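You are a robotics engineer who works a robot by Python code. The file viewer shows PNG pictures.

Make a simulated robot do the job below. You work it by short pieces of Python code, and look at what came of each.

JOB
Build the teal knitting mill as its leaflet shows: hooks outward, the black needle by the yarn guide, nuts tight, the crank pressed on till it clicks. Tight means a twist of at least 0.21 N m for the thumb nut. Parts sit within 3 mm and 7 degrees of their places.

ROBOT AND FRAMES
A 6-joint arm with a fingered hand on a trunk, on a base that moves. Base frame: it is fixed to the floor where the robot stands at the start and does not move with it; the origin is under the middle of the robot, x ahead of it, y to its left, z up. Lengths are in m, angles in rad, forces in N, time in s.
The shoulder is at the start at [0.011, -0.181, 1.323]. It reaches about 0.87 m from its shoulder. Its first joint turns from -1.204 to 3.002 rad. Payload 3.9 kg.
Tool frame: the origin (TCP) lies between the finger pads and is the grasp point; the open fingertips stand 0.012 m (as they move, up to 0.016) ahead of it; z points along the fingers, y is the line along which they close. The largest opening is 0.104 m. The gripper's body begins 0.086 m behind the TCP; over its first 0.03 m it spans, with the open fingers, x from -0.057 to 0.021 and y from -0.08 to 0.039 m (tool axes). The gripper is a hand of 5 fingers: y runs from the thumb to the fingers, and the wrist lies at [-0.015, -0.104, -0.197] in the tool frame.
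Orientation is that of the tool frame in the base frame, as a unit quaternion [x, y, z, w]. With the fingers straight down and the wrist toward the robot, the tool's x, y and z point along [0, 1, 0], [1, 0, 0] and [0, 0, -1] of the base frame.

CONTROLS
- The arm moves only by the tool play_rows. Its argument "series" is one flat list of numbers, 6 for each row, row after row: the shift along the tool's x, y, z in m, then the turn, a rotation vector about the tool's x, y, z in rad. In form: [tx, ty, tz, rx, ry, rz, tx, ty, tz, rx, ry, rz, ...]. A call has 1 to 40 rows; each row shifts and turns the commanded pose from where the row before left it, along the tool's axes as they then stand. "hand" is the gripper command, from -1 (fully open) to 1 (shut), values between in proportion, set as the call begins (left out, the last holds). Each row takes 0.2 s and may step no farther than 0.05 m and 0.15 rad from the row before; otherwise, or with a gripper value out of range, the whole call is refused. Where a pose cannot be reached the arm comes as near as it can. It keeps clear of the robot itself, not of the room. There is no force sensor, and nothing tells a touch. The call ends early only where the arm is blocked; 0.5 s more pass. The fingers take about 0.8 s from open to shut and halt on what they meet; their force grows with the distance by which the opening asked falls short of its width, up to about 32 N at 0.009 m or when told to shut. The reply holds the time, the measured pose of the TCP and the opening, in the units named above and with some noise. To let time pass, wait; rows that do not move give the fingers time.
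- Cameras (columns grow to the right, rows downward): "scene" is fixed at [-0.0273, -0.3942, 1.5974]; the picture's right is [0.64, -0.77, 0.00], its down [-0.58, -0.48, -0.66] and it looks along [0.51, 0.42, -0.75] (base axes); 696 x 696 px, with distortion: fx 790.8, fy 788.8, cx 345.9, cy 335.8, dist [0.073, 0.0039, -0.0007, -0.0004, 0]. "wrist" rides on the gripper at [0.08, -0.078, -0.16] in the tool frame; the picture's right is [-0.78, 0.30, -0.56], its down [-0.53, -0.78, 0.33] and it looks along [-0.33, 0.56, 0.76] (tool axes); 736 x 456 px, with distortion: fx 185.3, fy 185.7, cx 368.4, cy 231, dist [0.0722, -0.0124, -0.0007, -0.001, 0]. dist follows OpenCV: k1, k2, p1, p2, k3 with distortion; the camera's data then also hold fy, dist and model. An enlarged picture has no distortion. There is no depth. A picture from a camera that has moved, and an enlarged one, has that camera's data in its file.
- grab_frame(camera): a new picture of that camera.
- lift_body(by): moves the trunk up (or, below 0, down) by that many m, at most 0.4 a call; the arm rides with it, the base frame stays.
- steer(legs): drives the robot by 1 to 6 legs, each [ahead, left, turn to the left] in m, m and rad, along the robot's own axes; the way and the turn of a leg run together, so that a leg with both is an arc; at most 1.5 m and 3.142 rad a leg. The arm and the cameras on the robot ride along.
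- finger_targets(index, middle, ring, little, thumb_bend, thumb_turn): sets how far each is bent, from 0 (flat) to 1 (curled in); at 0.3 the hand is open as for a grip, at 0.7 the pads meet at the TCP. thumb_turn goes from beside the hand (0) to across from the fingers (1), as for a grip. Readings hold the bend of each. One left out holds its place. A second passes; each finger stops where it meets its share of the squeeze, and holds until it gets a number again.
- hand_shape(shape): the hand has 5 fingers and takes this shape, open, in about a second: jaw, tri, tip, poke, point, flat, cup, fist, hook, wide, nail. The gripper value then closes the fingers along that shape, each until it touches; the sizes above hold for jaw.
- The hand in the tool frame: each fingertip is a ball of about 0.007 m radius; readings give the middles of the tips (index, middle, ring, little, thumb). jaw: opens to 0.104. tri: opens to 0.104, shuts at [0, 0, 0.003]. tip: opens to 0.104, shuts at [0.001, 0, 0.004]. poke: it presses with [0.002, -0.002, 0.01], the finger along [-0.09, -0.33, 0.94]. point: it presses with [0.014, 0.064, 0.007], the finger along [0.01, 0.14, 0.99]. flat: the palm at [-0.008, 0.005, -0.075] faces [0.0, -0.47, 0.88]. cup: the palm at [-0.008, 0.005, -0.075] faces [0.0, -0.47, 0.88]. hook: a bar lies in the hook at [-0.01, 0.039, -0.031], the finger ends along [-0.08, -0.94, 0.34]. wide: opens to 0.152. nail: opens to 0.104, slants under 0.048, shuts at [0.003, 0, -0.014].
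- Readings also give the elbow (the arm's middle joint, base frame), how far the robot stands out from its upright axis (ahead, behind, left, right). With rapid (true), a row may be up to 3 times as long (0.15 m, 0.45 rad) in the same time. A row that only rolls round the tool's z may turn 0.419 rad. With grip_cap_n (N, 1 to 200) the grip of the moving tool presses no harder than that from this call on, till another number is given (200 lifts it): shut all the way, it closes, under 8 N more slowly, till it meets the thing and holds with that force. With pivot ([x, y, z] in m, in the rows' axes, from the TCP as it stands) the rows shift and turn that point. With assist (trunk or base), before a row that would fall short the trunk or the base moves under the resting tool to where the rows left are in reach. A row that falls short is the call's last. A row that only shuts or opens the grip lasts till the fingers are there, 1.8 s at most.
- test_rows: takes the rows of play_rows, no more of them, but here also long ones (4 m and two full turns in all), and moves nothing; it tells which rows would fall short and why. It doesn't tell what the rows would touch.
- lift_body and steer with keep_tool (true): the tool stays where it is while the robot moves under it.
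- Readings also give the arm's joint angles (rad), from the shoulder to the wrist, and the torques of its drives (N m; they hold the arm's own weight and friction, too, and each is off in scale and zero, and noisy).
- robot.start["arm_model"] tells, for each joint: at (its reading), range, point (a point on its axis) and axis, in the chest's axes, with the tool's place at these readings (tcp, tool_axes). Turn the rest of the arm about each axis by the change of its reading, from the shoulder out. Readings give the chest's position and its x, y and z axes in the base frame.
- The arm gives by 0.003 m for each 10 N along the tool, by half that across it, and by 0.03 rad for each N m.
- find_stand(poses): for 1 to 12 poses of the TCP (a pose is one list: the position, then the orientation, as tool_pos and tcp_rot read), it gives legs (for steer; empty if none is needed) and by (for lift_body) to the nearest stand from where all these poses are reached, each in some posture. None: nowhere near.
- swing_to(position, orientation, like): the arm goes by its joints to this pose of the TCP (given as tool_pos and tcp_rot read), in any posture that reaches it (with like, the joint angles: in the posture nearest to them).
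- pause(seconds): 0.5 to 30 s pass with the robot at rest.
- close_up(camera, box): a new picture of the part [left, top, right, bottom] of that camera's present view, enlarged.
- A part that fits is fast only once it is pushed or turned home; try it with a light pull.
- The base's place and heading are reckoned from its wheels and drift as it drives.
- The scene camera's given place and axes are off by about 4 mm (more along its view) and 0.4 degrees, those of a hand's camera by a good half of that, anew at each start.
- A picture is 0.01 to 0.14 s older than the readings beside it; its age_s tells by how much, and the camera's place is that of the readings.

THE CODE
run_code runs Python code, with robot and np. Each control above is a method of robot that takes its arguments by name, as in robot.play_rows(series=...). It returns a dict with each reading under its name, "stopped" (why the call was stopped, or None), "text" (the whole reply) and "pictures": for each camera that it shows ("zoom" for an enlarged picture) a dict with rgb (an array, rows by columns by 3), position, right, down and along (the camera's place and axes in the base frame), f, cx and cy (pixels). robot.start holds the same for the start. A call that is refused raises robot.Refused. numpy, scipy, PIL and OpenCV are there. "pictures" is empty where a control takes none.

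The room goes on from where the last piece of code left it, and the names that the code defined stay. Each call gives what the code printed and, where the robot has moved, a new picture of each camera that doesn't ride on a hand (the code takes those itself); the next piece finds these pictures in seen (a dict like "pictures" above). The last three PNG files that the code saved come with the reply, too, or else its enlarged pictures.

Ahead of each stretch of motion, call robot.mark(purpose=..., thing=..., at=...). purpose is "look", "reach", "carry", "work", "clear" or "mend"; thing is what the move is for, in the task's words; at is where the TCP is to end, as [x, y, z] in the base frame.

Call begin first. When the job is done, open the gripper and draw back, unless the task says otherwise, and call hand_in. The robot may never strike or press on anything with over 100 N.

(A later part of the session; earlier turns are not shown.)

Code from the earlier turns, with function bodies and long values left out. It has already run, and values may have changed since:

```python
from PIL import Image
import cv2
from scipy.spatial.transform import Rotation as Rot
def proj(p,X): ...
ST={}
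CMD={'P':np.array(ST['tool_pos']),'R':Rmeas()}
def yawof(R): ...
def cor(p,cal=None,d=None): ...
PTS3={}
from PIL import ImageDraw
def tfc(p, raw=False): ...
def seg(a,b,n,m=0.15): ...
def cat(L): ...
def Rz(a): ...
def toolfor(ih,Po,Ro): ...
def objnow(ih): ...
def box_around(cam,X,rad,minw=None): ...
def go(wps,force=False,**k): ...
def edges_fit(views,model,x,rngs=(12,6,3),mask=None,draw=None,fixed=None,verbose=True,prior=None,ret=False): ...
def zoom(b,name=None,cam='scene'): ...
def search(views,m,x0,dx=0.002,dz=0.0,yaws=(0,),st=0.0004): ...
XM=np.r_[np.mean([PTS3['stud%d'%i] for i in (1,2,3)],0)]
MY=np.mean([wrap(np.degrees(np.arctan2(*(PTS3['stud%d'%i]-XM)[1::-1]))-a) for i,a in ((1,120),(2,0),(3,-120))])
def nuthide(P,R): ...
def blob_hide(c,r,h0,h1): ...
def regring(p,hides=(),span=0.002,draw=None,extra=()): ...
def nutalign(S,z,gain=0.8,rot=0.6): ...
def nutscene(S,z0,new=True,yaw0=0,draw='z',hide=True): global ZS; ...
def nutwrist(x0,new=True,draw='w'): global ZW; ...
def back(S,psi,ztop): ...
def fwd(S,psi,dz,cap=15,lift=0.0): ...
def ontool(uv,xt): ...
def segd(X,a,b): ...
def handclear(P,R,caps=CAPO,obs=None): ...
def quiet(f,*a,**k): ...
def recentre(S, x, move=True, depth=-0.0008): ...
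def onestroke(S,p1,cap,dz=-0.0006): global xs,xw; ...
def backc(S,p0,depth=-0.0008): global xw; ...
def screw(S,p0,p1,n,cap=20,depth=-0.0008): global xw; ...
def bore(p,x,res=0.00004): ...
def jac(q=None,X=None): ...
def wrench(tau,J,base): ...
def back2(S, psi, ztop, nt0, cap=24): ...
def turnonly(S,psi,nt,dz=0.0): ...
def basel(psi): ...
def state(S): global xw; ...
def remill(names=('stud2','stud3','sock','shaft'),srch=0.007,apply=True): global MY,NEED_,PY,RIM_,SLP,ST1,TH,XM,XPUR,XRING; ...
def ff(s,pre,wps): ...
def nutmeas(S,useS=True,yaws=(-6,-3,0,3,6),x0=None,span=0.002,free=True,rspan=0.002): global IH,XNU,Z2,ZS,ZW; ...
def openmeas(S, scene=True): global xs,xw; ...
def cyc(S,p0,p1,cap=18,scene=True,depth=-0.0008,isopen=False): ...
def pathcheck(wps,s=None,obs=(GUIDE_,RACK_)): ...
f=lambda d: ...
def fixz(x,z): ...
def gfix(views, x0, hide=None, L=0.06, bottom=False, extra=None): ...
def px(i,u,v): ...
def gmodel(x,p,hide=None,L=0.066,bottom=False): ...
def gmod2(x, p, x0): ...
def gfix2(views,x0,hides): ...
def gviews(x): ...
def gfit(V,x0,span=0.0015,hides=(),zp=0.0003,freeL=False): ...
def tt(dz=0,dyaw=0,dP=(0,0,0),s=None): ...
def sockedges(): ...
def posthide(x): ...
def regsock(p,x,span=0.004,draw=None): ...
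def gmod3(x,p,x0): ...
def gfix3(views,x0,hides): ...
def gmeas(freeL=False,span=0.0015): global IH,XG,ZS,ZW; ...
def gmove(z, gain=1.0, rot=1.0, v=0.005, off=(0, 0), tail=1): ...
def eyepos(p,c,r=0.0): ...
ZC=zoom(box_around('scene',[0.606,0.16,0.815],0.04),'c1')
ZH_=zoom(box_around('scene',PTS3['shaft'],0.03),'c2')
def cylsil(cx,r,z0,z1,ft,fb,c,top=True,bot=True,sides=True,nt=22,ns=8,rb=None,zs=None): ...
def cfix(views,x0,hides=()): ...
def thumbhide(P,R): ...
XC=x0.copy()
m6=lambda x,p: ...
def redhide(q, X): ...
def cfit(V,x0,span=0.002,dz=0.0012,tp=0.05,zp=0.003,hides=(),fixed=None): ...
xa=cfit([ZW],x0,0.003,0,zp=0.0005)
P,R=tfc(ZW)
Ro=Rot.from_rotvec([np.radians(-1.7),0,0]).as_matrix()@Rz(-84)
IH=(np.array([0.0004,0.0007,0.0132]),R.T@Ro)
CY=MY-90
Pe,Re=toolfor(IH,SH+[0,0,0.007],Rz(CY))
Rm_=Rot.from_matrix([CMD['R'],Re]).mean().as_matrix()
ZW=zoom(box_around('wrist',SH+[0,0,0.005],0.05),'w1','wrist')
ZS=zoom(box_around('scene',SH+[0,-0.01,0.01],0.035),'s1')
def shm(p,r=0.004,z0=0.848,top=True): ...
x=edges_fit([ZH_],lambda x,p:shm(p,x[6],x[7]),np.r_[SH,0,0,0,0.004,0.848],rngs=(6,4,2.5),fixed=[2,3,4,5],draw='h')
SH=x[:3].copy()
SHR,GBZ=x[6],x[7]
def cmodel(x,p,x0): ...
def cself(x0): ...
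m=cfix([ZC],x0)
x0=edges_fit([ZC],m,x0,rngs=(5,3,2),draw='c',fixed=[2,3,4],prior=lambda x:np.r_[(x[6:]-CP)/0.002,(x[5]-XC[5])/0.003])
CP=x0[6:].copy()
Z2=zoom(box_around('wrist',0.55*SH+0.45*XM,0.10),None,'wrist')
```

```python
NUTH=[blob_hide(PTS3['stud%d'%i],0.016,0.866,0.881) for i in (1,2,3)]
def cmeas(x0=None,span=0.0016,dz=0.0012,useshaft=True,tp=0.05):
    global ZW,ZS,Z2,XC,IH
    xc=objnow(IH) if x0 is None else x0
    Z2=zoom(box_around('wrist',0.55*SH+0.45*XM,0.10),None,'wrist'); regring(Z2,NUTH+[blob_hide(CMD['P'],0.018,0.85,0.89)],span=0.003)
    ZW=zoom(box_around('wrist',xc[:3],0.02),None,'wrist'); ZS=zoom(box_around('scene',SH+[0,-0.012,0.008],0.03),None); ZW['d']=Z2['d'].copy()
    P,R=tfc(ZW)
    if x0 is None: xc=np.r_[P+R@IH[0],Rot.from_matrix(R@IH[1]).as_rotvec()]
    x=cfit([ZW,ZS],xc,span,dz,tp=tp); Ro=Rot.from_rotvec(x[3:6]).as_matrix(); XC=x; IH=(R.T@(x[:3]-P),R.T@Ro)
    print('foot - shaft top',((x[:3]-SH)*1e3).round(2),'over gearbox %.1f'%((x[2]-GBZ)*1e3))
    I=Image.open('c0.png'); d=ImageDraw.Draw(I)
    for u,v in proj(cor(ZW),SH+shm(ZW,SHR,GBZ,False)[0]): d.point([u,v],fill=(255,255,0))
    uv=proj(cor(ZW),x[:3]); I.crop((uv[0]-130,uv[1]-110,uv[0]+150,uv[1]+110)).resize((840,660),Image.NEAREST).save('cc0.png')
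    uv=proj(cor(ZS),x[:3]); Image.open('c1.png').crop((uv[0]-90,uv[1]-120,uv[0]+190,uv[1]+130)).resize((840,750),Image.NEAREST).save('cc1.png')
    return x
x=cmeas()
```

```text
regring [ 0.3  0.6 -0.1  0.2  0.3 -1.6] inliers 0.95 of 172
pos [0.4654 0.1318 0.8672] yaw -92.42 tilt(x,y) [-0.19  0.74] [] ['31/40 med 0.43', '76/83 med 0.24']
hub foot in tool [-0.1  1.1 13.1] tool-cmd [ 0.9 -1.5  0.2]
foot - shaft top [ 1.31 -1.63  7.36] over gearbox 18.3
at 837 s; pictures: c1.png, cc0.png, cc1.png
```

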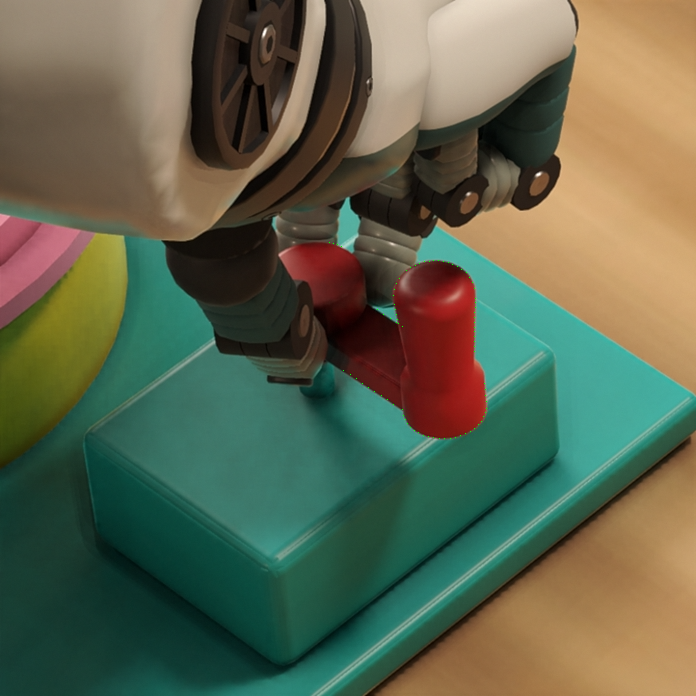

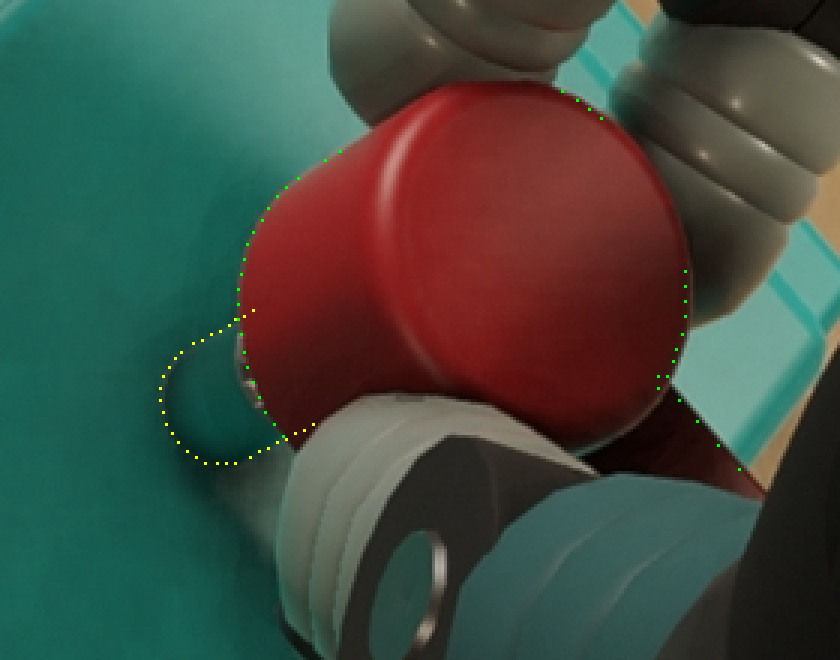

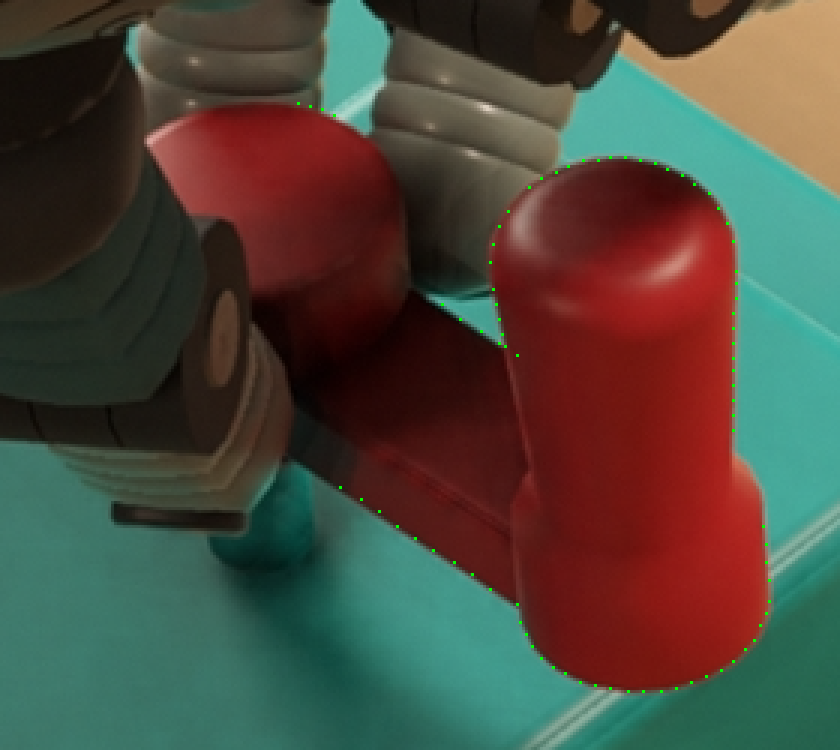

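```python
def thumbonly(P,R):
    t=np.array(ST['fingertips'])[4]; a=np.array([t[0],0.75*t[1]-0.016,-0.015]); b=np.array([-0.003,0.4*t[1]-0.036,-0.05])
    caps=[(t,a,0.0085),(a,b,0.0115),(b,np.array([-0.005,-0.04,-0.09]),0.019)]
    def h(q,X):
        c=R.T@(q['position']-P); Y=(X-P)@R; d=c-Y; d/=np.linalg.norm(d,axis=1)[:,None]; s=np.arange(0,min(0.3,np.linalg.norm(c)-0.05),0.002); Q=Y[:,None]+s[None,:,None]*d[:,None]; out=np.zeros(len(X),bool)
        for a,b,r in caps:
            t=np.clip((Q-a)@(b-a)/((b-a)@(b-a)),0,1); out|=(np.linalg.norm(Q-a-t[...,None]*(b-a),axis=2)<r).any(1)
        return out
    return h
def cfit(V,x0,span=0.002,dz=0.0012,tp=0.05,zp=0.003,hides=(),fixed=None):
    P,R=tfc(V[0]); h=thumbonly(P,R); x0=np.r_[x0[:6],CP]; m=cfix(V,x0,[h]+list(hides)); m6=lambda x,p:m(np.r_[x[:6],CP],p)
    x1=search(V,m6,x0[:6],span,dz,(-3,0,3),st=0.0004)
    for rg in ((9,6,4),(4,3,2)):
        m=cfix(V,np.r_[x1,CP],[h,redhide]+list(hides))
        x1=edges_fit(V,m6,x1,rngs=rg,draw='c',verbose=rg[0]==4,fixed=fixed,prior=lambda x:np.r_[(x[2]-x0[2])/zp,(x[3:5]-x0[3:5])/tp])
    print('hub foot in tool',(R.T@(x1[:3]-P)*1e3).round(1),'tool-cmd',((P-CMD['P'])*1e3).round(1)); return x1
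x=cmeas()
```

```text
regring [ 0.3  0.6 -0.1  0.2  0.3 -1.7] inliers 0.95 of 172
pos [0.4652 0.1318 0.8671] yaw -92.03 tilt(x,y) [-0.22  0.81] [] ['41/63 med 0.48', '94/100 med 0.20']
hub foot in tool [ 0.   0.9 13.2] tool-cmd [ 0.8 -1.5  0.2]
foot - shaft top [ 1.11 -1.6   7.26] over gearbox 18.2
at 837 s; pictures: c1.png, cc0.png, cc1.png
```

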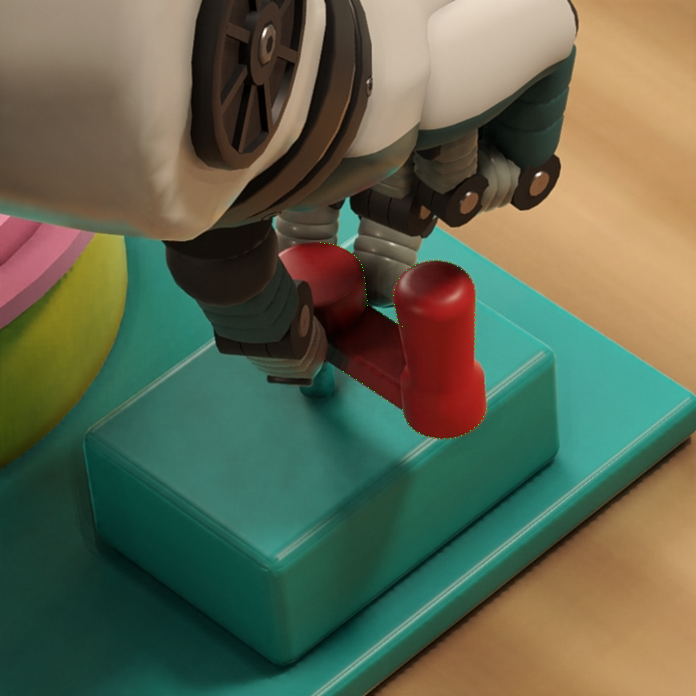

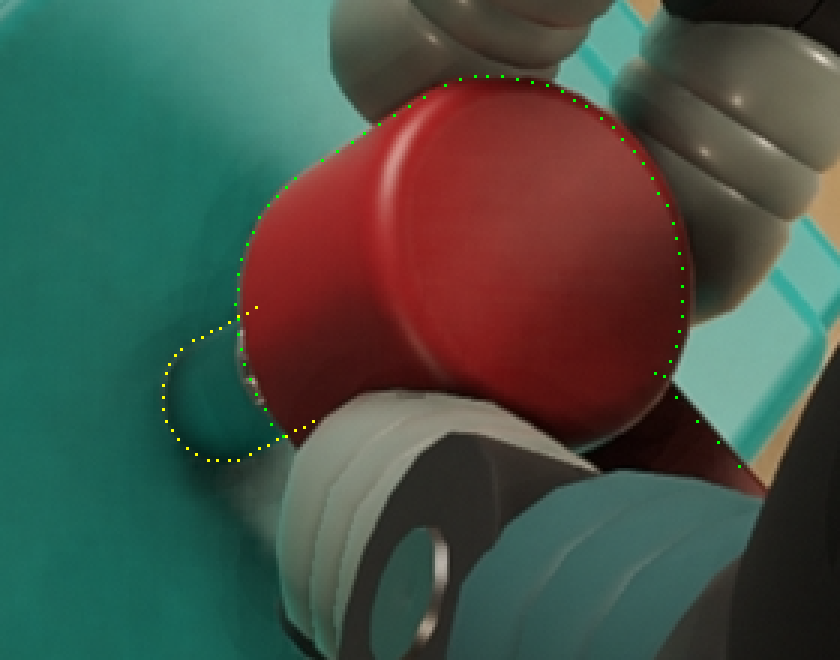

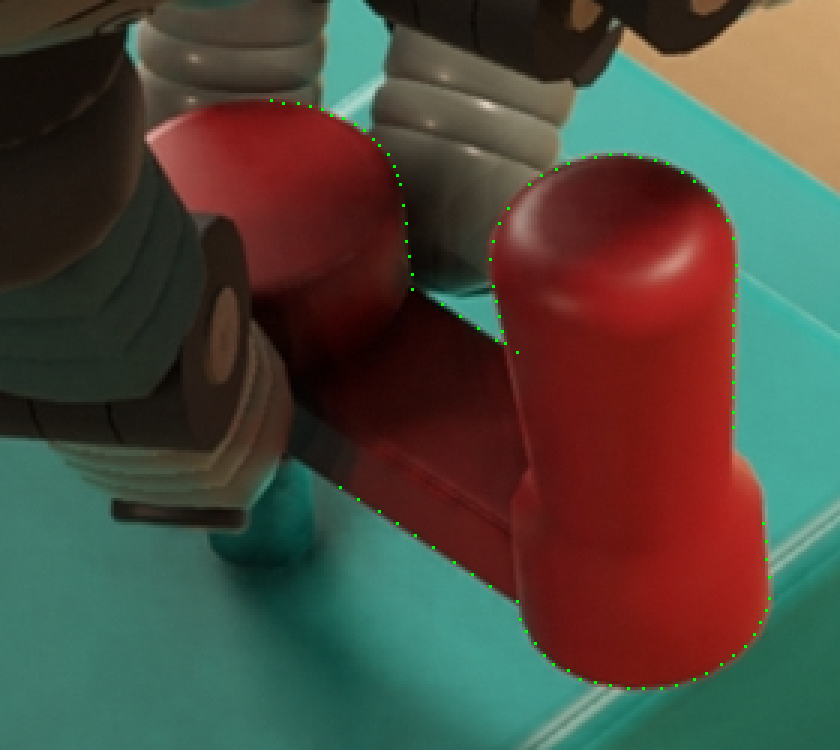

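```python
def cmove(z,gain=1.0,rot=1.0,v=0.005,off=(0,0),tail=1,anch=True):
    P,R=tfc(ZW); Ro=Rot.from_rotvec(XC[3:6]).as_matrix(); b=XC[:3]
    dR=Rot.from_rotvec(Rot.from_matrix(Rz(CY)@Ro.T).as_rotvec()*rot).as_matrix(); b1=b+gain*(SH+np.r_[off,0]-b); b1[2]=SH[2]+z
    P1=b1+dR@(P-b); CMD['P']=P.copy(); return go([(P1,dR@CMD['R'],v)],ease=False,tail=tail)
cmove(0.0016,gain=0.9,rot=0.7,v=0.004)
x=cmeas(); tq0=np.array(ST['joint torques'])
```

```text
t 837.5 pos [0.4638, 0.1302, 0.8748] dP mm [ 1.3 -1.9  0.3] dR deg [ 0.14 -0.59  0.49] yaw 19.9 w 0.0131 stop None chest z 1.3219
regring [-1.  -0.4  0.2  0.4 -0.  -0.5] inliers 0.96 of 176
pos [0.4636 0.1335 0.8613] yaw -91.70 tilt(x,y) [-0.02  0.14] [] ['44/61 med 0.26', '92/99 med 0.03']
hub foot in tool [ 0.1  1.1 12.9] tool-cmd [-0.7  0.2 -0.5]
foot - shaft top [-0.49  0.07  1.51] over gearbox 12.4
at 838 s; pictures: scene, c1.png, cc0.png, cc1.png
```

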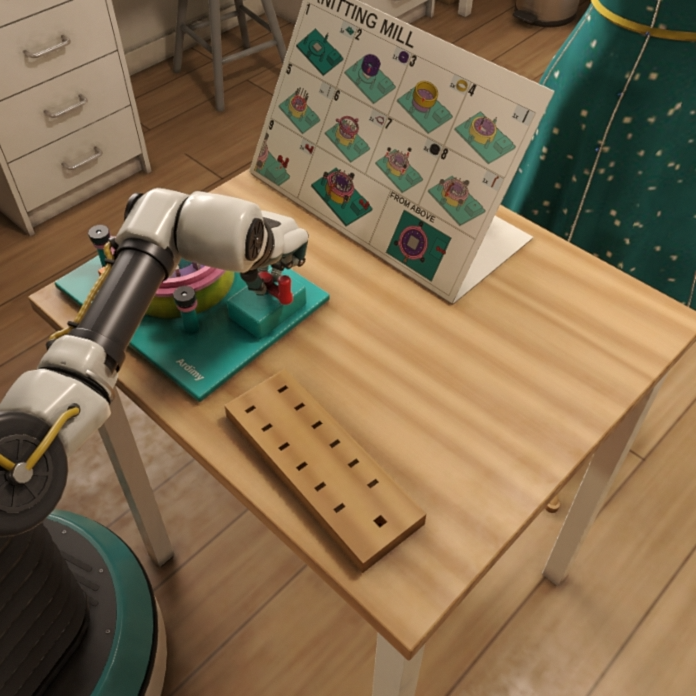

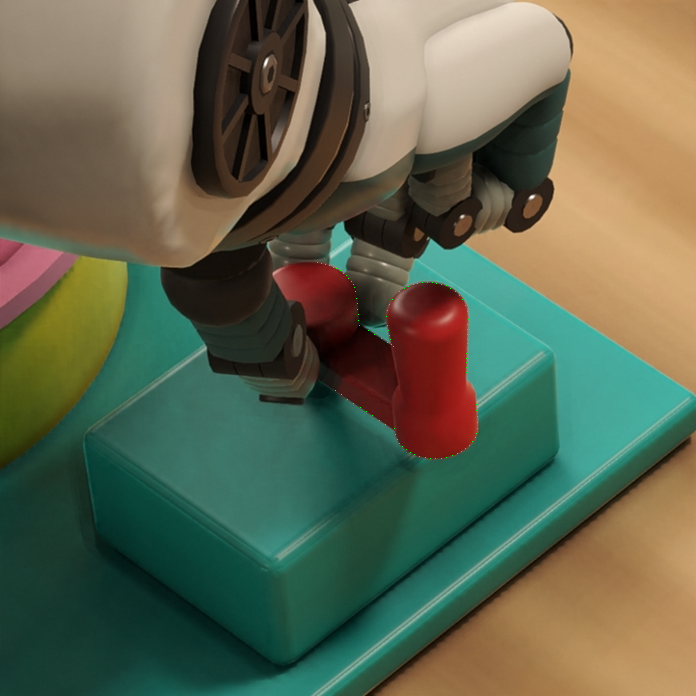

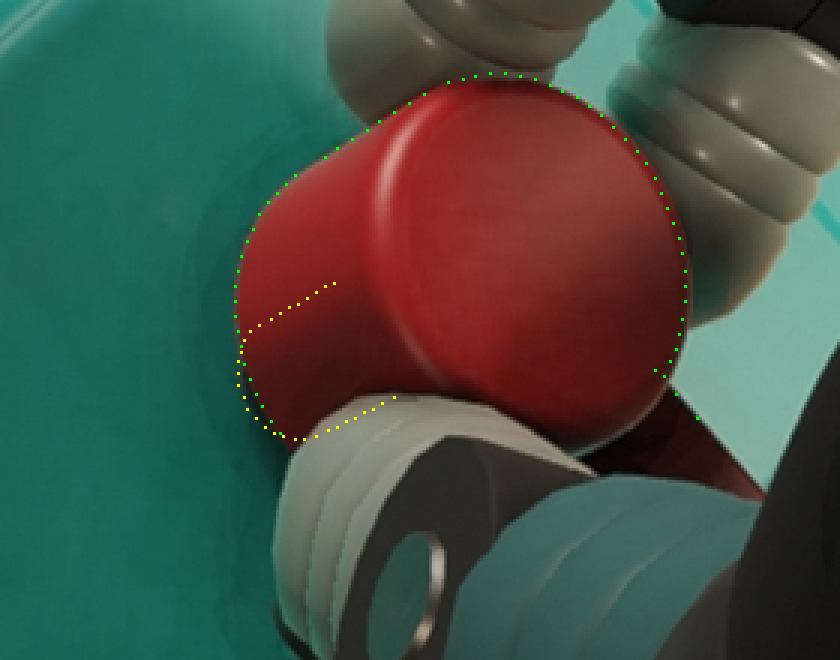

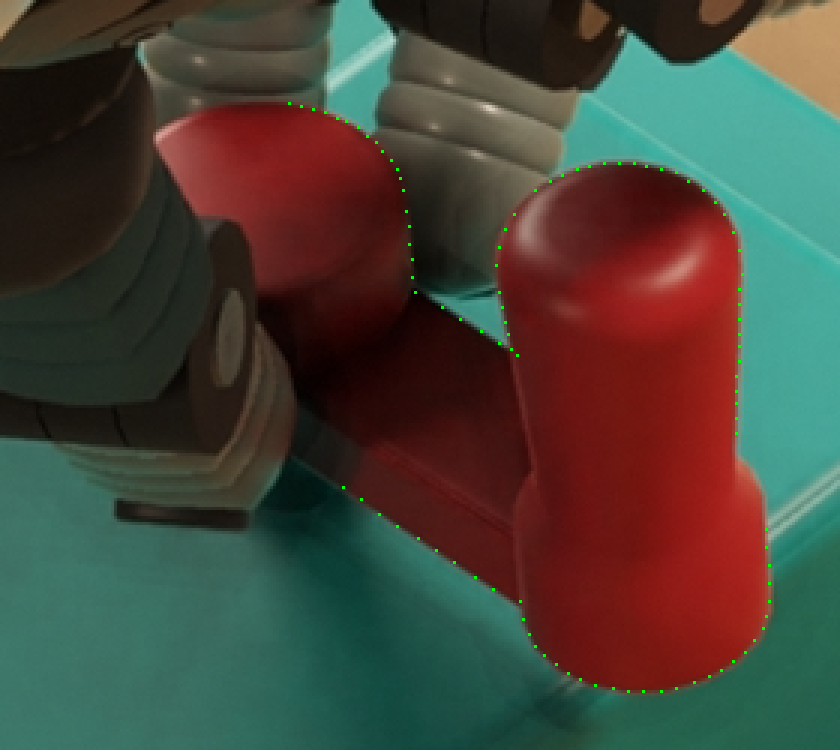

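```python
cmove(-0.0045,gain=1.0,rot=0.5,v=0.003)
x=cmeas(dz=0.003); print(wrench(np.array(ST['joint torques']),jac(),tq0)[0],ST['fingertips'])
```

```text
t 838.4 pos [0.4627, 0.1301, 0.868] dP mm [ 0.4 -2.1 -0. ] dR deg [ 0.05 -0.44  0.62] yaw 19.8 w 0.0132 stop None chest z 1.3219
regring [-1.2  0.2  0.2  0.3 -0.1 -0.4] inliers 0.94 of 172
pos [0.4643 0.1333 0.855 ] yaw -92.01 tilt(x,y) [ 0.73 -1.1 ] [] ['57/60 med 0.49', '92/98 med 0.26']
hub foot in tool [ 0.6  1.  12.3] tool-cmd [ 0.5 -0.5 -0.8]
foot - shaft top [ 0.13 -0.14 -4.77] over gearbox 6.1
[ 0.9673 -0.3234 -0.3481  0.0094 -0.0077  0.0622] [[0.0087, 0.0147, 0.0038], [-0.0097, 0.0115, 0.0049], [-0.0252, -0.0047, -0.0641], [-0.0368, -0.0055, -0.0692], [-0.0001, -0.0143, 0.0018]]
at 838 s; pictures: scene, c1.png, cc0.png, cc1.png
```

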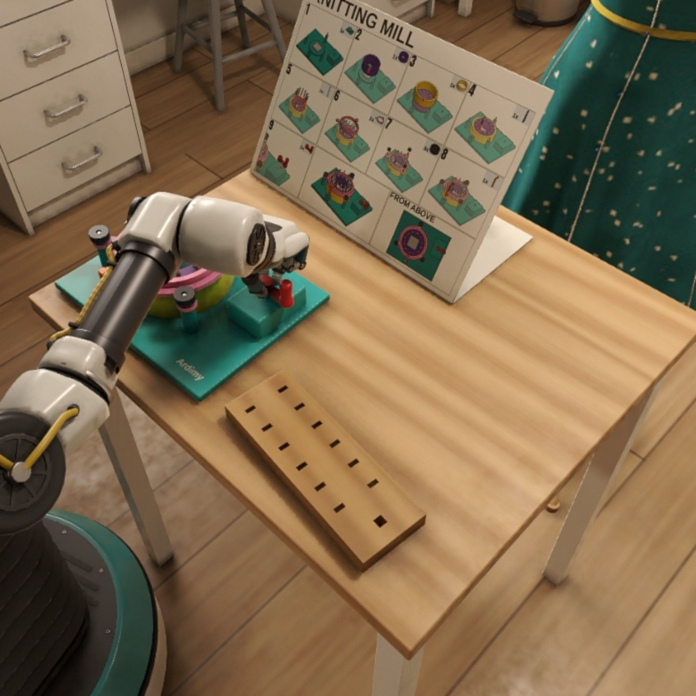

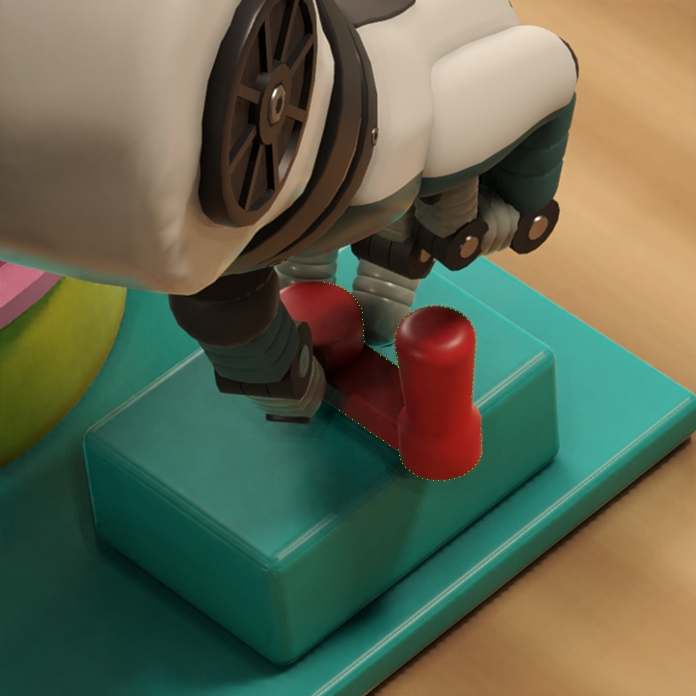

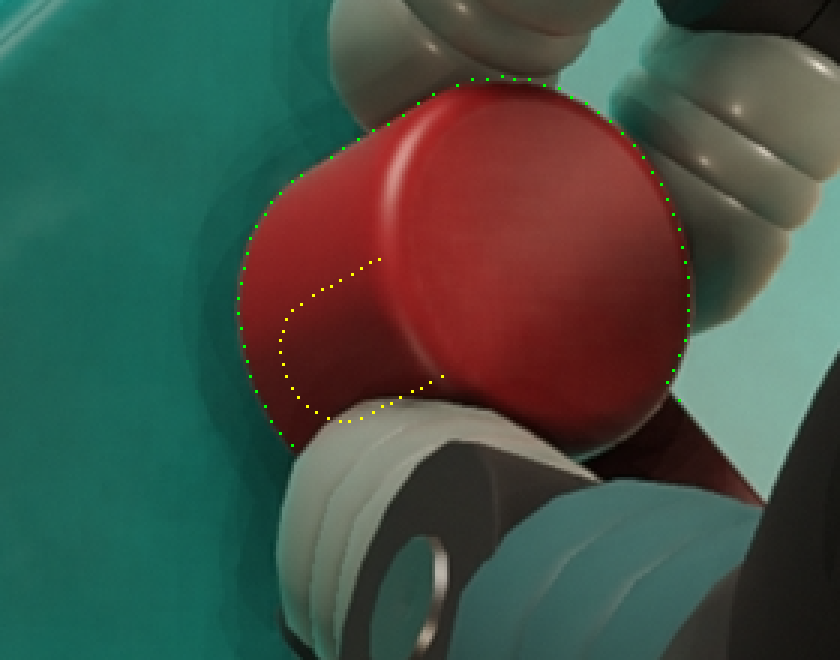

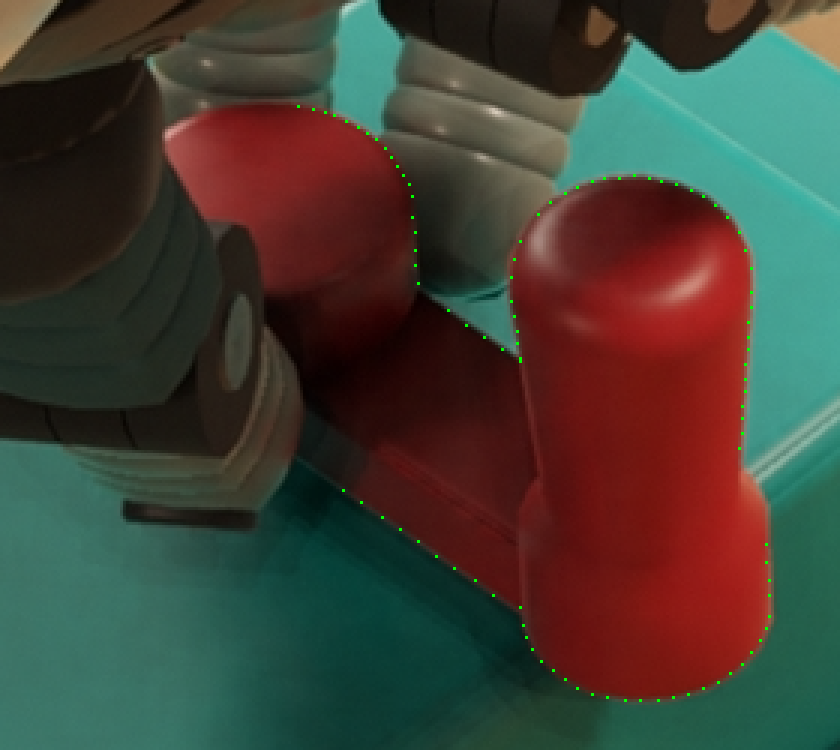

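```python
robot.mark(purpose='work',thing='crank',at=[float(SH[0]),float(SH[1]),0.861])
go([(CMD['P']+[0,0.0002,-0.004],None,0.002)],ease=False,tail=1)
x=cmeas(dz=0.003); print(wrench(np.array(ST['joint torques']),jac(),tq0)[0],ST['fingertips'])
```

```text
t 839.3 pos [0.4622, 0.1303, 0.8651] dP mm [-0.1 -2.1  1.1] dR deg [ 0.07 -0.6   0.62] yaw 19.8 w 0.0153 stop None chest z 1.322
regring [-1.   0.7  1.   0.5 -0.2 -0.2] inliers 0.94 of 172
pos [0.464  0.1337 0.8517] yaw -89.96 tilt(x,y) [-0.09 -3.81] [] ['54/61 med 0.54', '96/101 med 0.26']
hub foot in tool [ 0.3  0.8 11.8] tool-cmd [ 0.3 -0.  -0.6]
foot - shaft top [-0.12  0.25 -8.11] over gearbox 2.8
[-0.6534  0.1289 -0.3888  0.0079 -0.0167  0.0435] [[0.008, 0.0125, 0.0032], [-0.0092, 0.013, 0.0052], [-0.0252, -0.0047, -0.0641], [-0.0368, -0.0055, -0.0692], [-0.0016, -0.015, 0.0013]]
at 839 s; pictures: scene, c1.png, cc0.png, cc1.png
```

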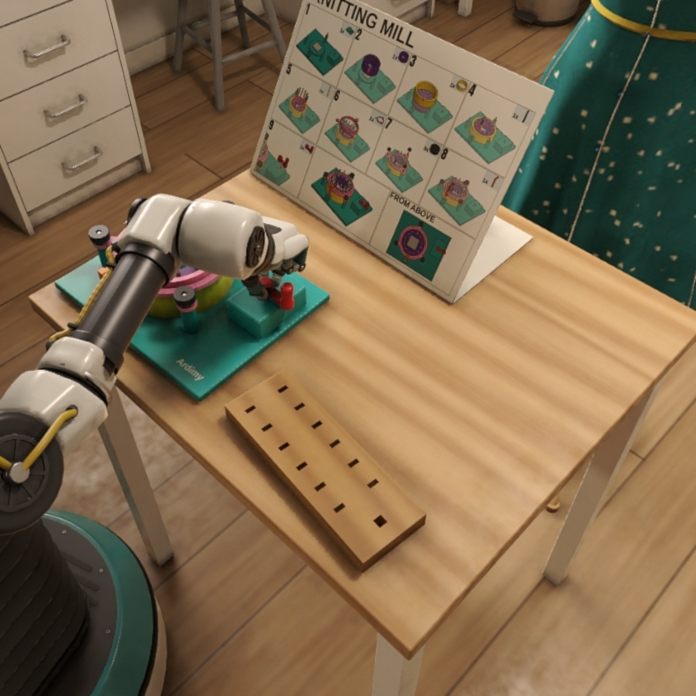

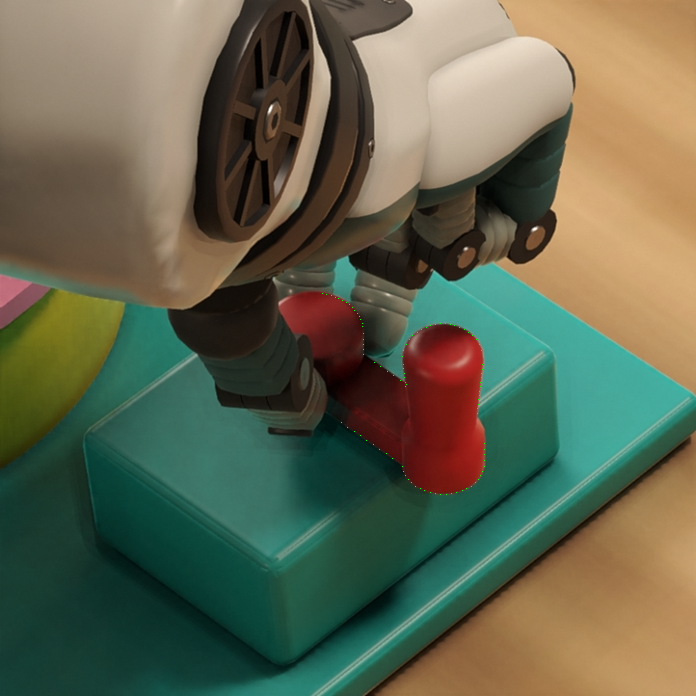

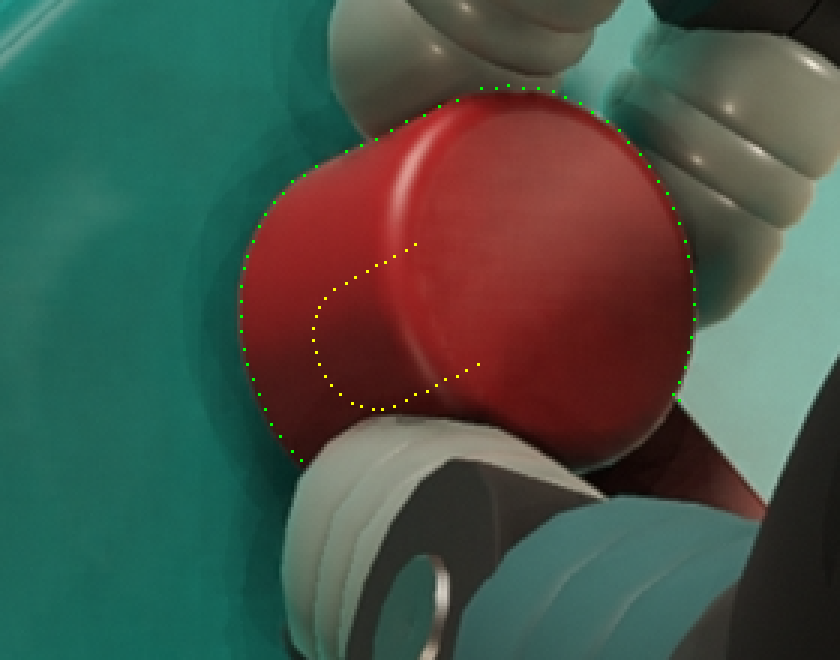

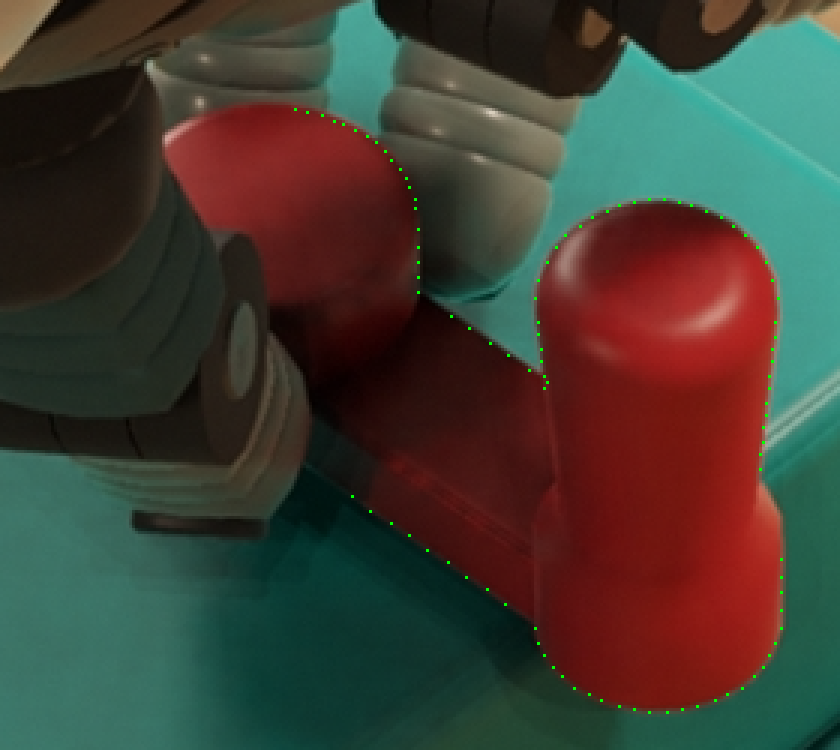

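```python
go([(CMD['P']+[0,0.0007,-0.0035],None,0.002)],ease=False,tail=1)
x=cmeas(dz=0.002); print(wrench(np.array(ST['joint torques']),jac(),tq0)[0],ST['fingertips'])
```

```text
t 840.4 pos [0.4625, 0.1319, 0.8611] dP mm [ 0.2 -1.2  0.6] dR deg [ 0.07 -0.6   0.62] yaw 19.8 w 0.0142 stop None chest z 1.322
regring [-0.3 -0.1  0.2  0.3 -0.  -1. ] inliers 0.96 of 176
pos [0.464  0.1339 0.8491] yaw -87.13 tilt(x,y) [ 0.29 -0.36] [] ['53/58 med 0.49', '102/102 med 0.24']
hub foot in tool [-0.1  0.6 11.8] tool-cmd [0.2 0.  0.3]
foot - shaft top [ -0.18   0.49 -10.67] over gearbox 0.2
[-0.8315  1.1104 -2.5849  0.019  -0.0163 -0.024 ] [[0.0089, 0.0133, 0.0029], [-0.0092, 0.013, 0.0052], [-0.0252, -0.0047, -0.0641], [-0.0368, -0.0055, -0.0692], [-0.0007, -0.014, 0.0022]]
at 840 s; pictures: scene, c1.png, cc0.png, cc1.png
```

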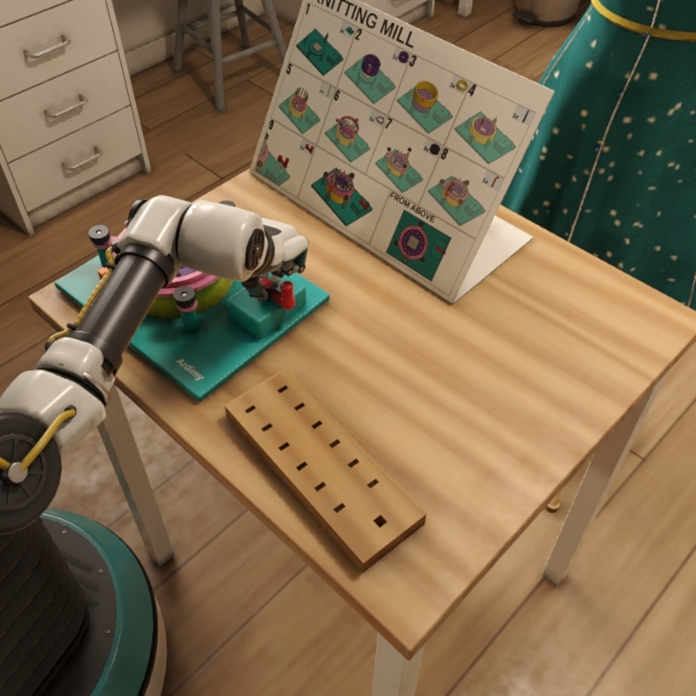

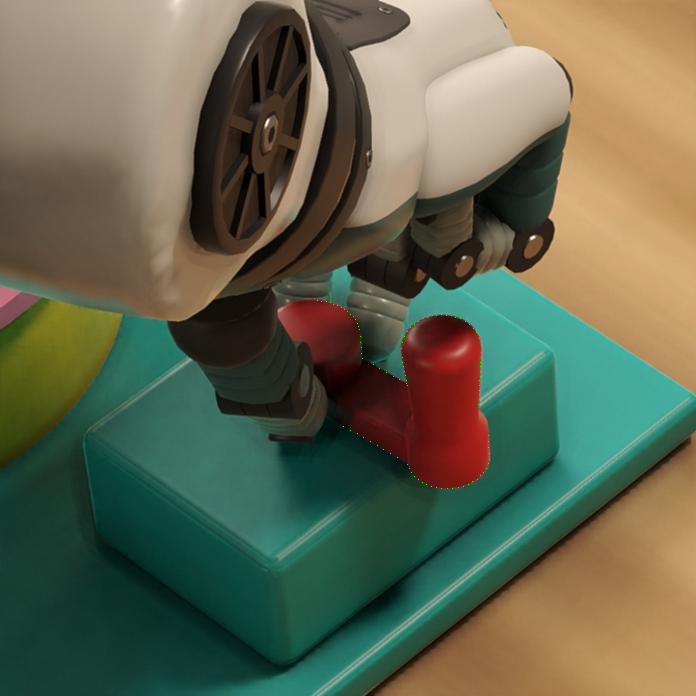

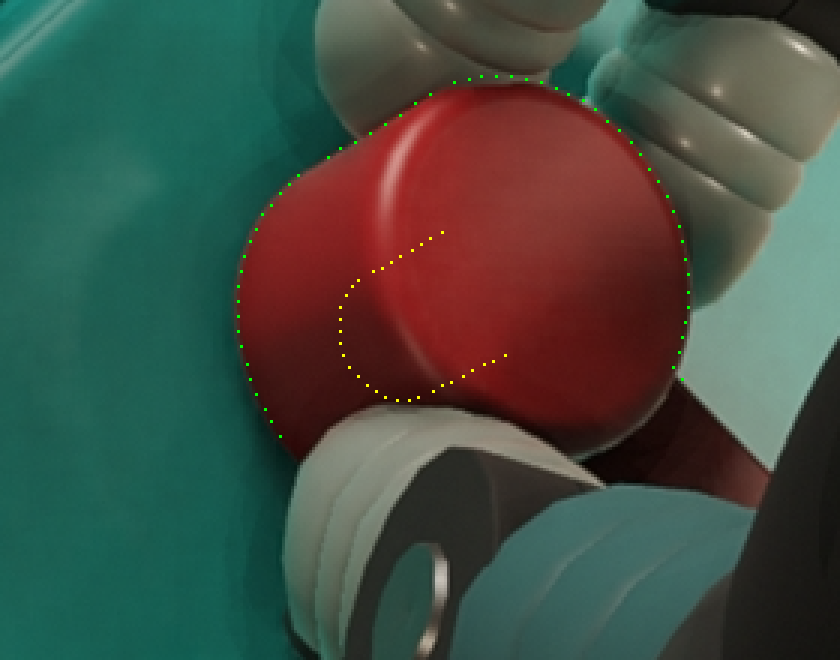

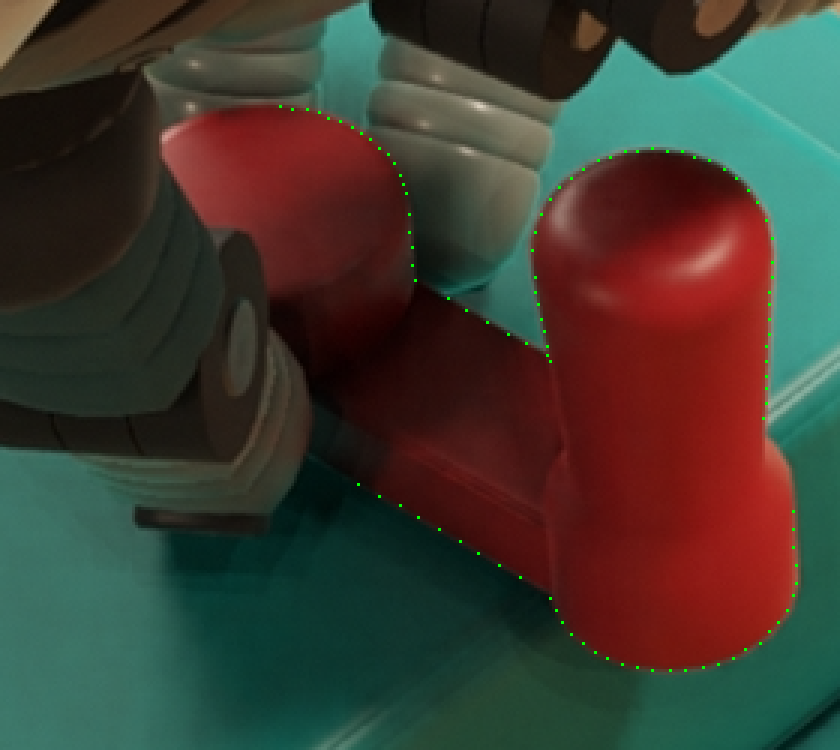

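```python
P,R=tfc(ZW); CMD['P']=P.copy()-[0,0,0.0008]
P0=CMD['P'].copy()
go([(P0+[0,0,0.0008],None),(P0+[0,0,0.001],None),(P0+[0,0,0.003],None),(P0+[0,0,0.0052],None)],hand=0.46,ease=False)
print(ST['fingertips'])
x=cmeas(x0=XC,dz=0.0012); tqo=np.array(ST['joint torques'])
```

```text
t 842.3 pos [0.4606, 0.1318, 0.8651] dP mm [-1.9 -1.3 -0.1] dR deg [-0.01 -0.53  0.46] yaw 19.7 w 0.0294 stop None chest z 1.3219
[[0.0087, 0.0221, 0.0047], [-0.0095, 0.0208, 0.0043], [-0.0248, -0.0068, -0.0544], [-0.036, -0.0076, -0.0617], [0.0002, -0.0248, 0.0035]]
regring [-0.8  0.2 -0.4  0.4  0.1 -0.9] inliers 0.94 of 177
pos [0.4637 0.1337 0.8496] yaw -88.15 tilt(x,y) [ 0.3  -0.26] [] ['61/64 med 0.29', '99/107 med 0.25']
hub foot in tool [-0.6  0.9 15. ] tool-cmd [-0.8 -0.1 -0.7]
foot - shaft top [ -0.4    0.32 -10.19] over gearbox 0.7
at 842 s; pictures: scene, c1.png, cc0.png, cc1.png
```

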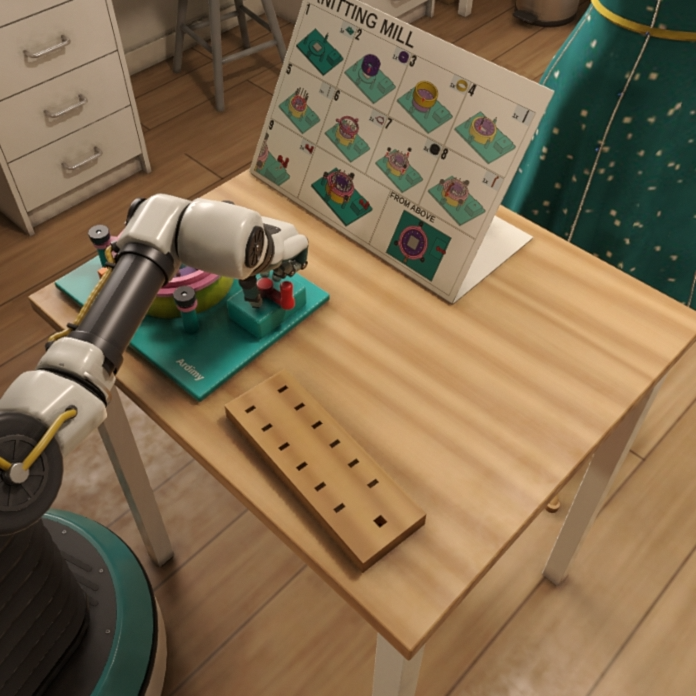

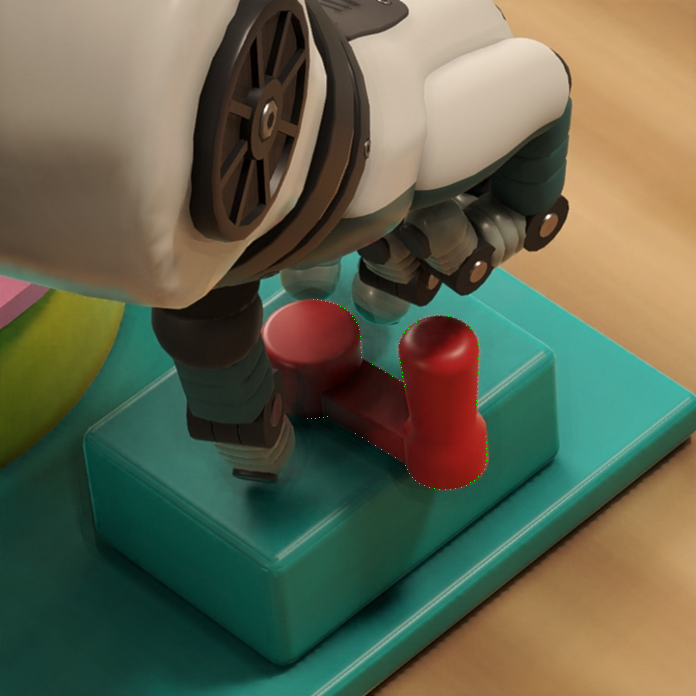

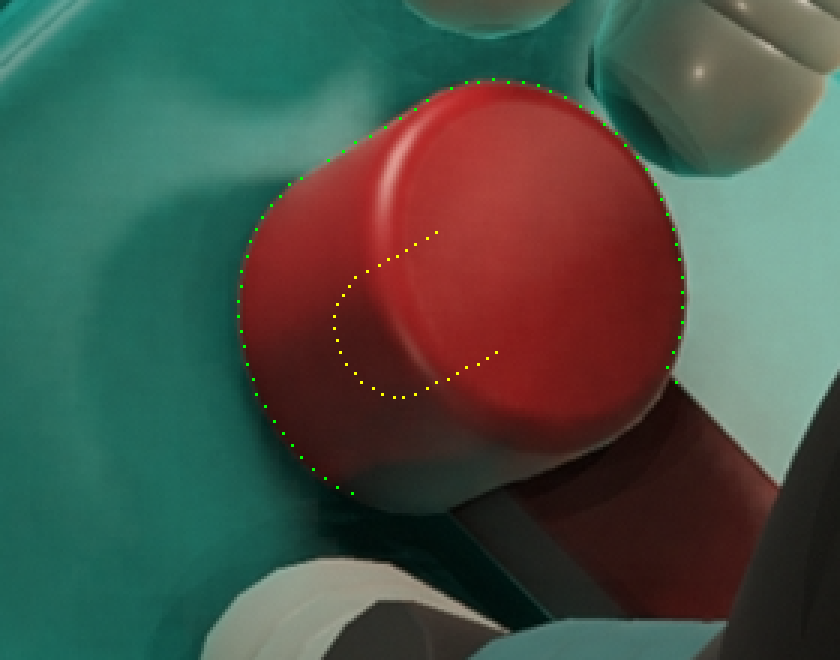

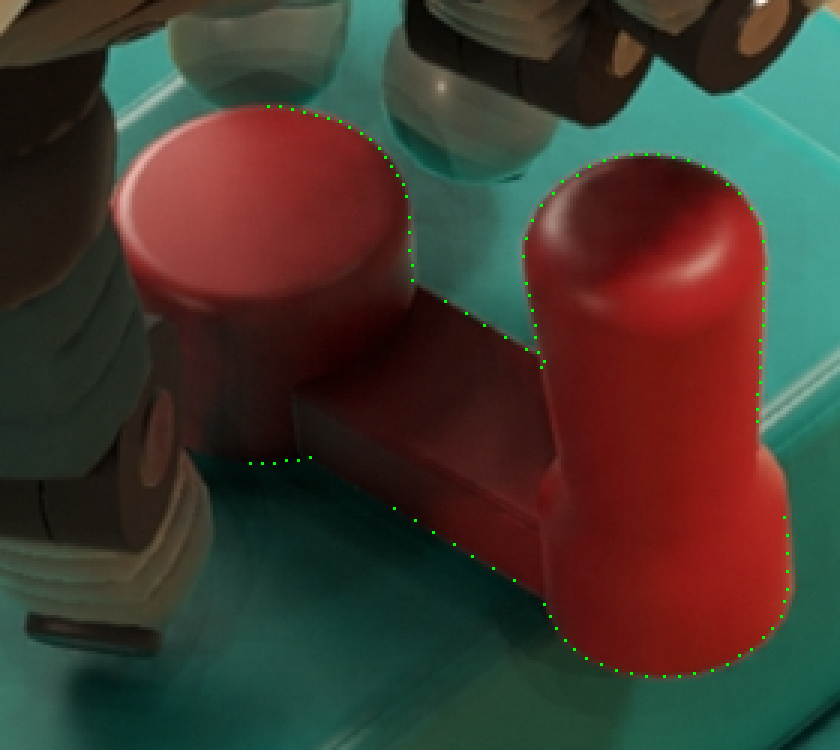

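```python
P,R=tfc(ZW); CMD['P']=P.copy()
go([(P+CMD['R']@np.array([-0.0006,0.0002,0]),None)]+[(P+CMD['R']@np.array([-0.0006,0.0002,0]),None)]*2,hand=1,cap=21,ease=False)
print(ST['fingertips'])
x=cmeas(x0=XC,dz=0.0008); print(wrench(np.array(ST['joint torques']),jac(),tqo)[0])
```

```text
t 843.9 pos [0.4627, 0.1316, 0.866] dP mm [ 0.6 -0.9  1.5] dR deg [ 0.07 -0.6   0.62] yaw 19.8 w 0.0153 stop None chest z 1.3219
[[0.0092, 0.0136, 0.0039], [-0.0091, 0.0125, 0.0033], [-0.0248, -0.0073, -0.0619], [-0.0362, -0.0081, -0.0656], [0.0003, -0.014, 0.0027]]
regring [-1.1 -0.3 -0.1  0.3  0.  -0.6] inliers 0.94 of 175
pos [0.4636 0.1338 0.8514] yaw -91.01 tilt(x,y) [2.85 2.04] [] ['55/60 med 0.29', '88/101 med 0.25']
hub foot in tool [ 0.7  0.1 14.2] tool-cmd [ 0.7 -0.3  1.1]
foot - shaft top [-0.55  0.34 -8.42] over gearbox 2.5
[ 0.7249  0.9803 -1.5295 -0.0258  0.0149  0.0073]
at 844 s; pictures: scene, c1.png, cc0.png, cc1.png
```

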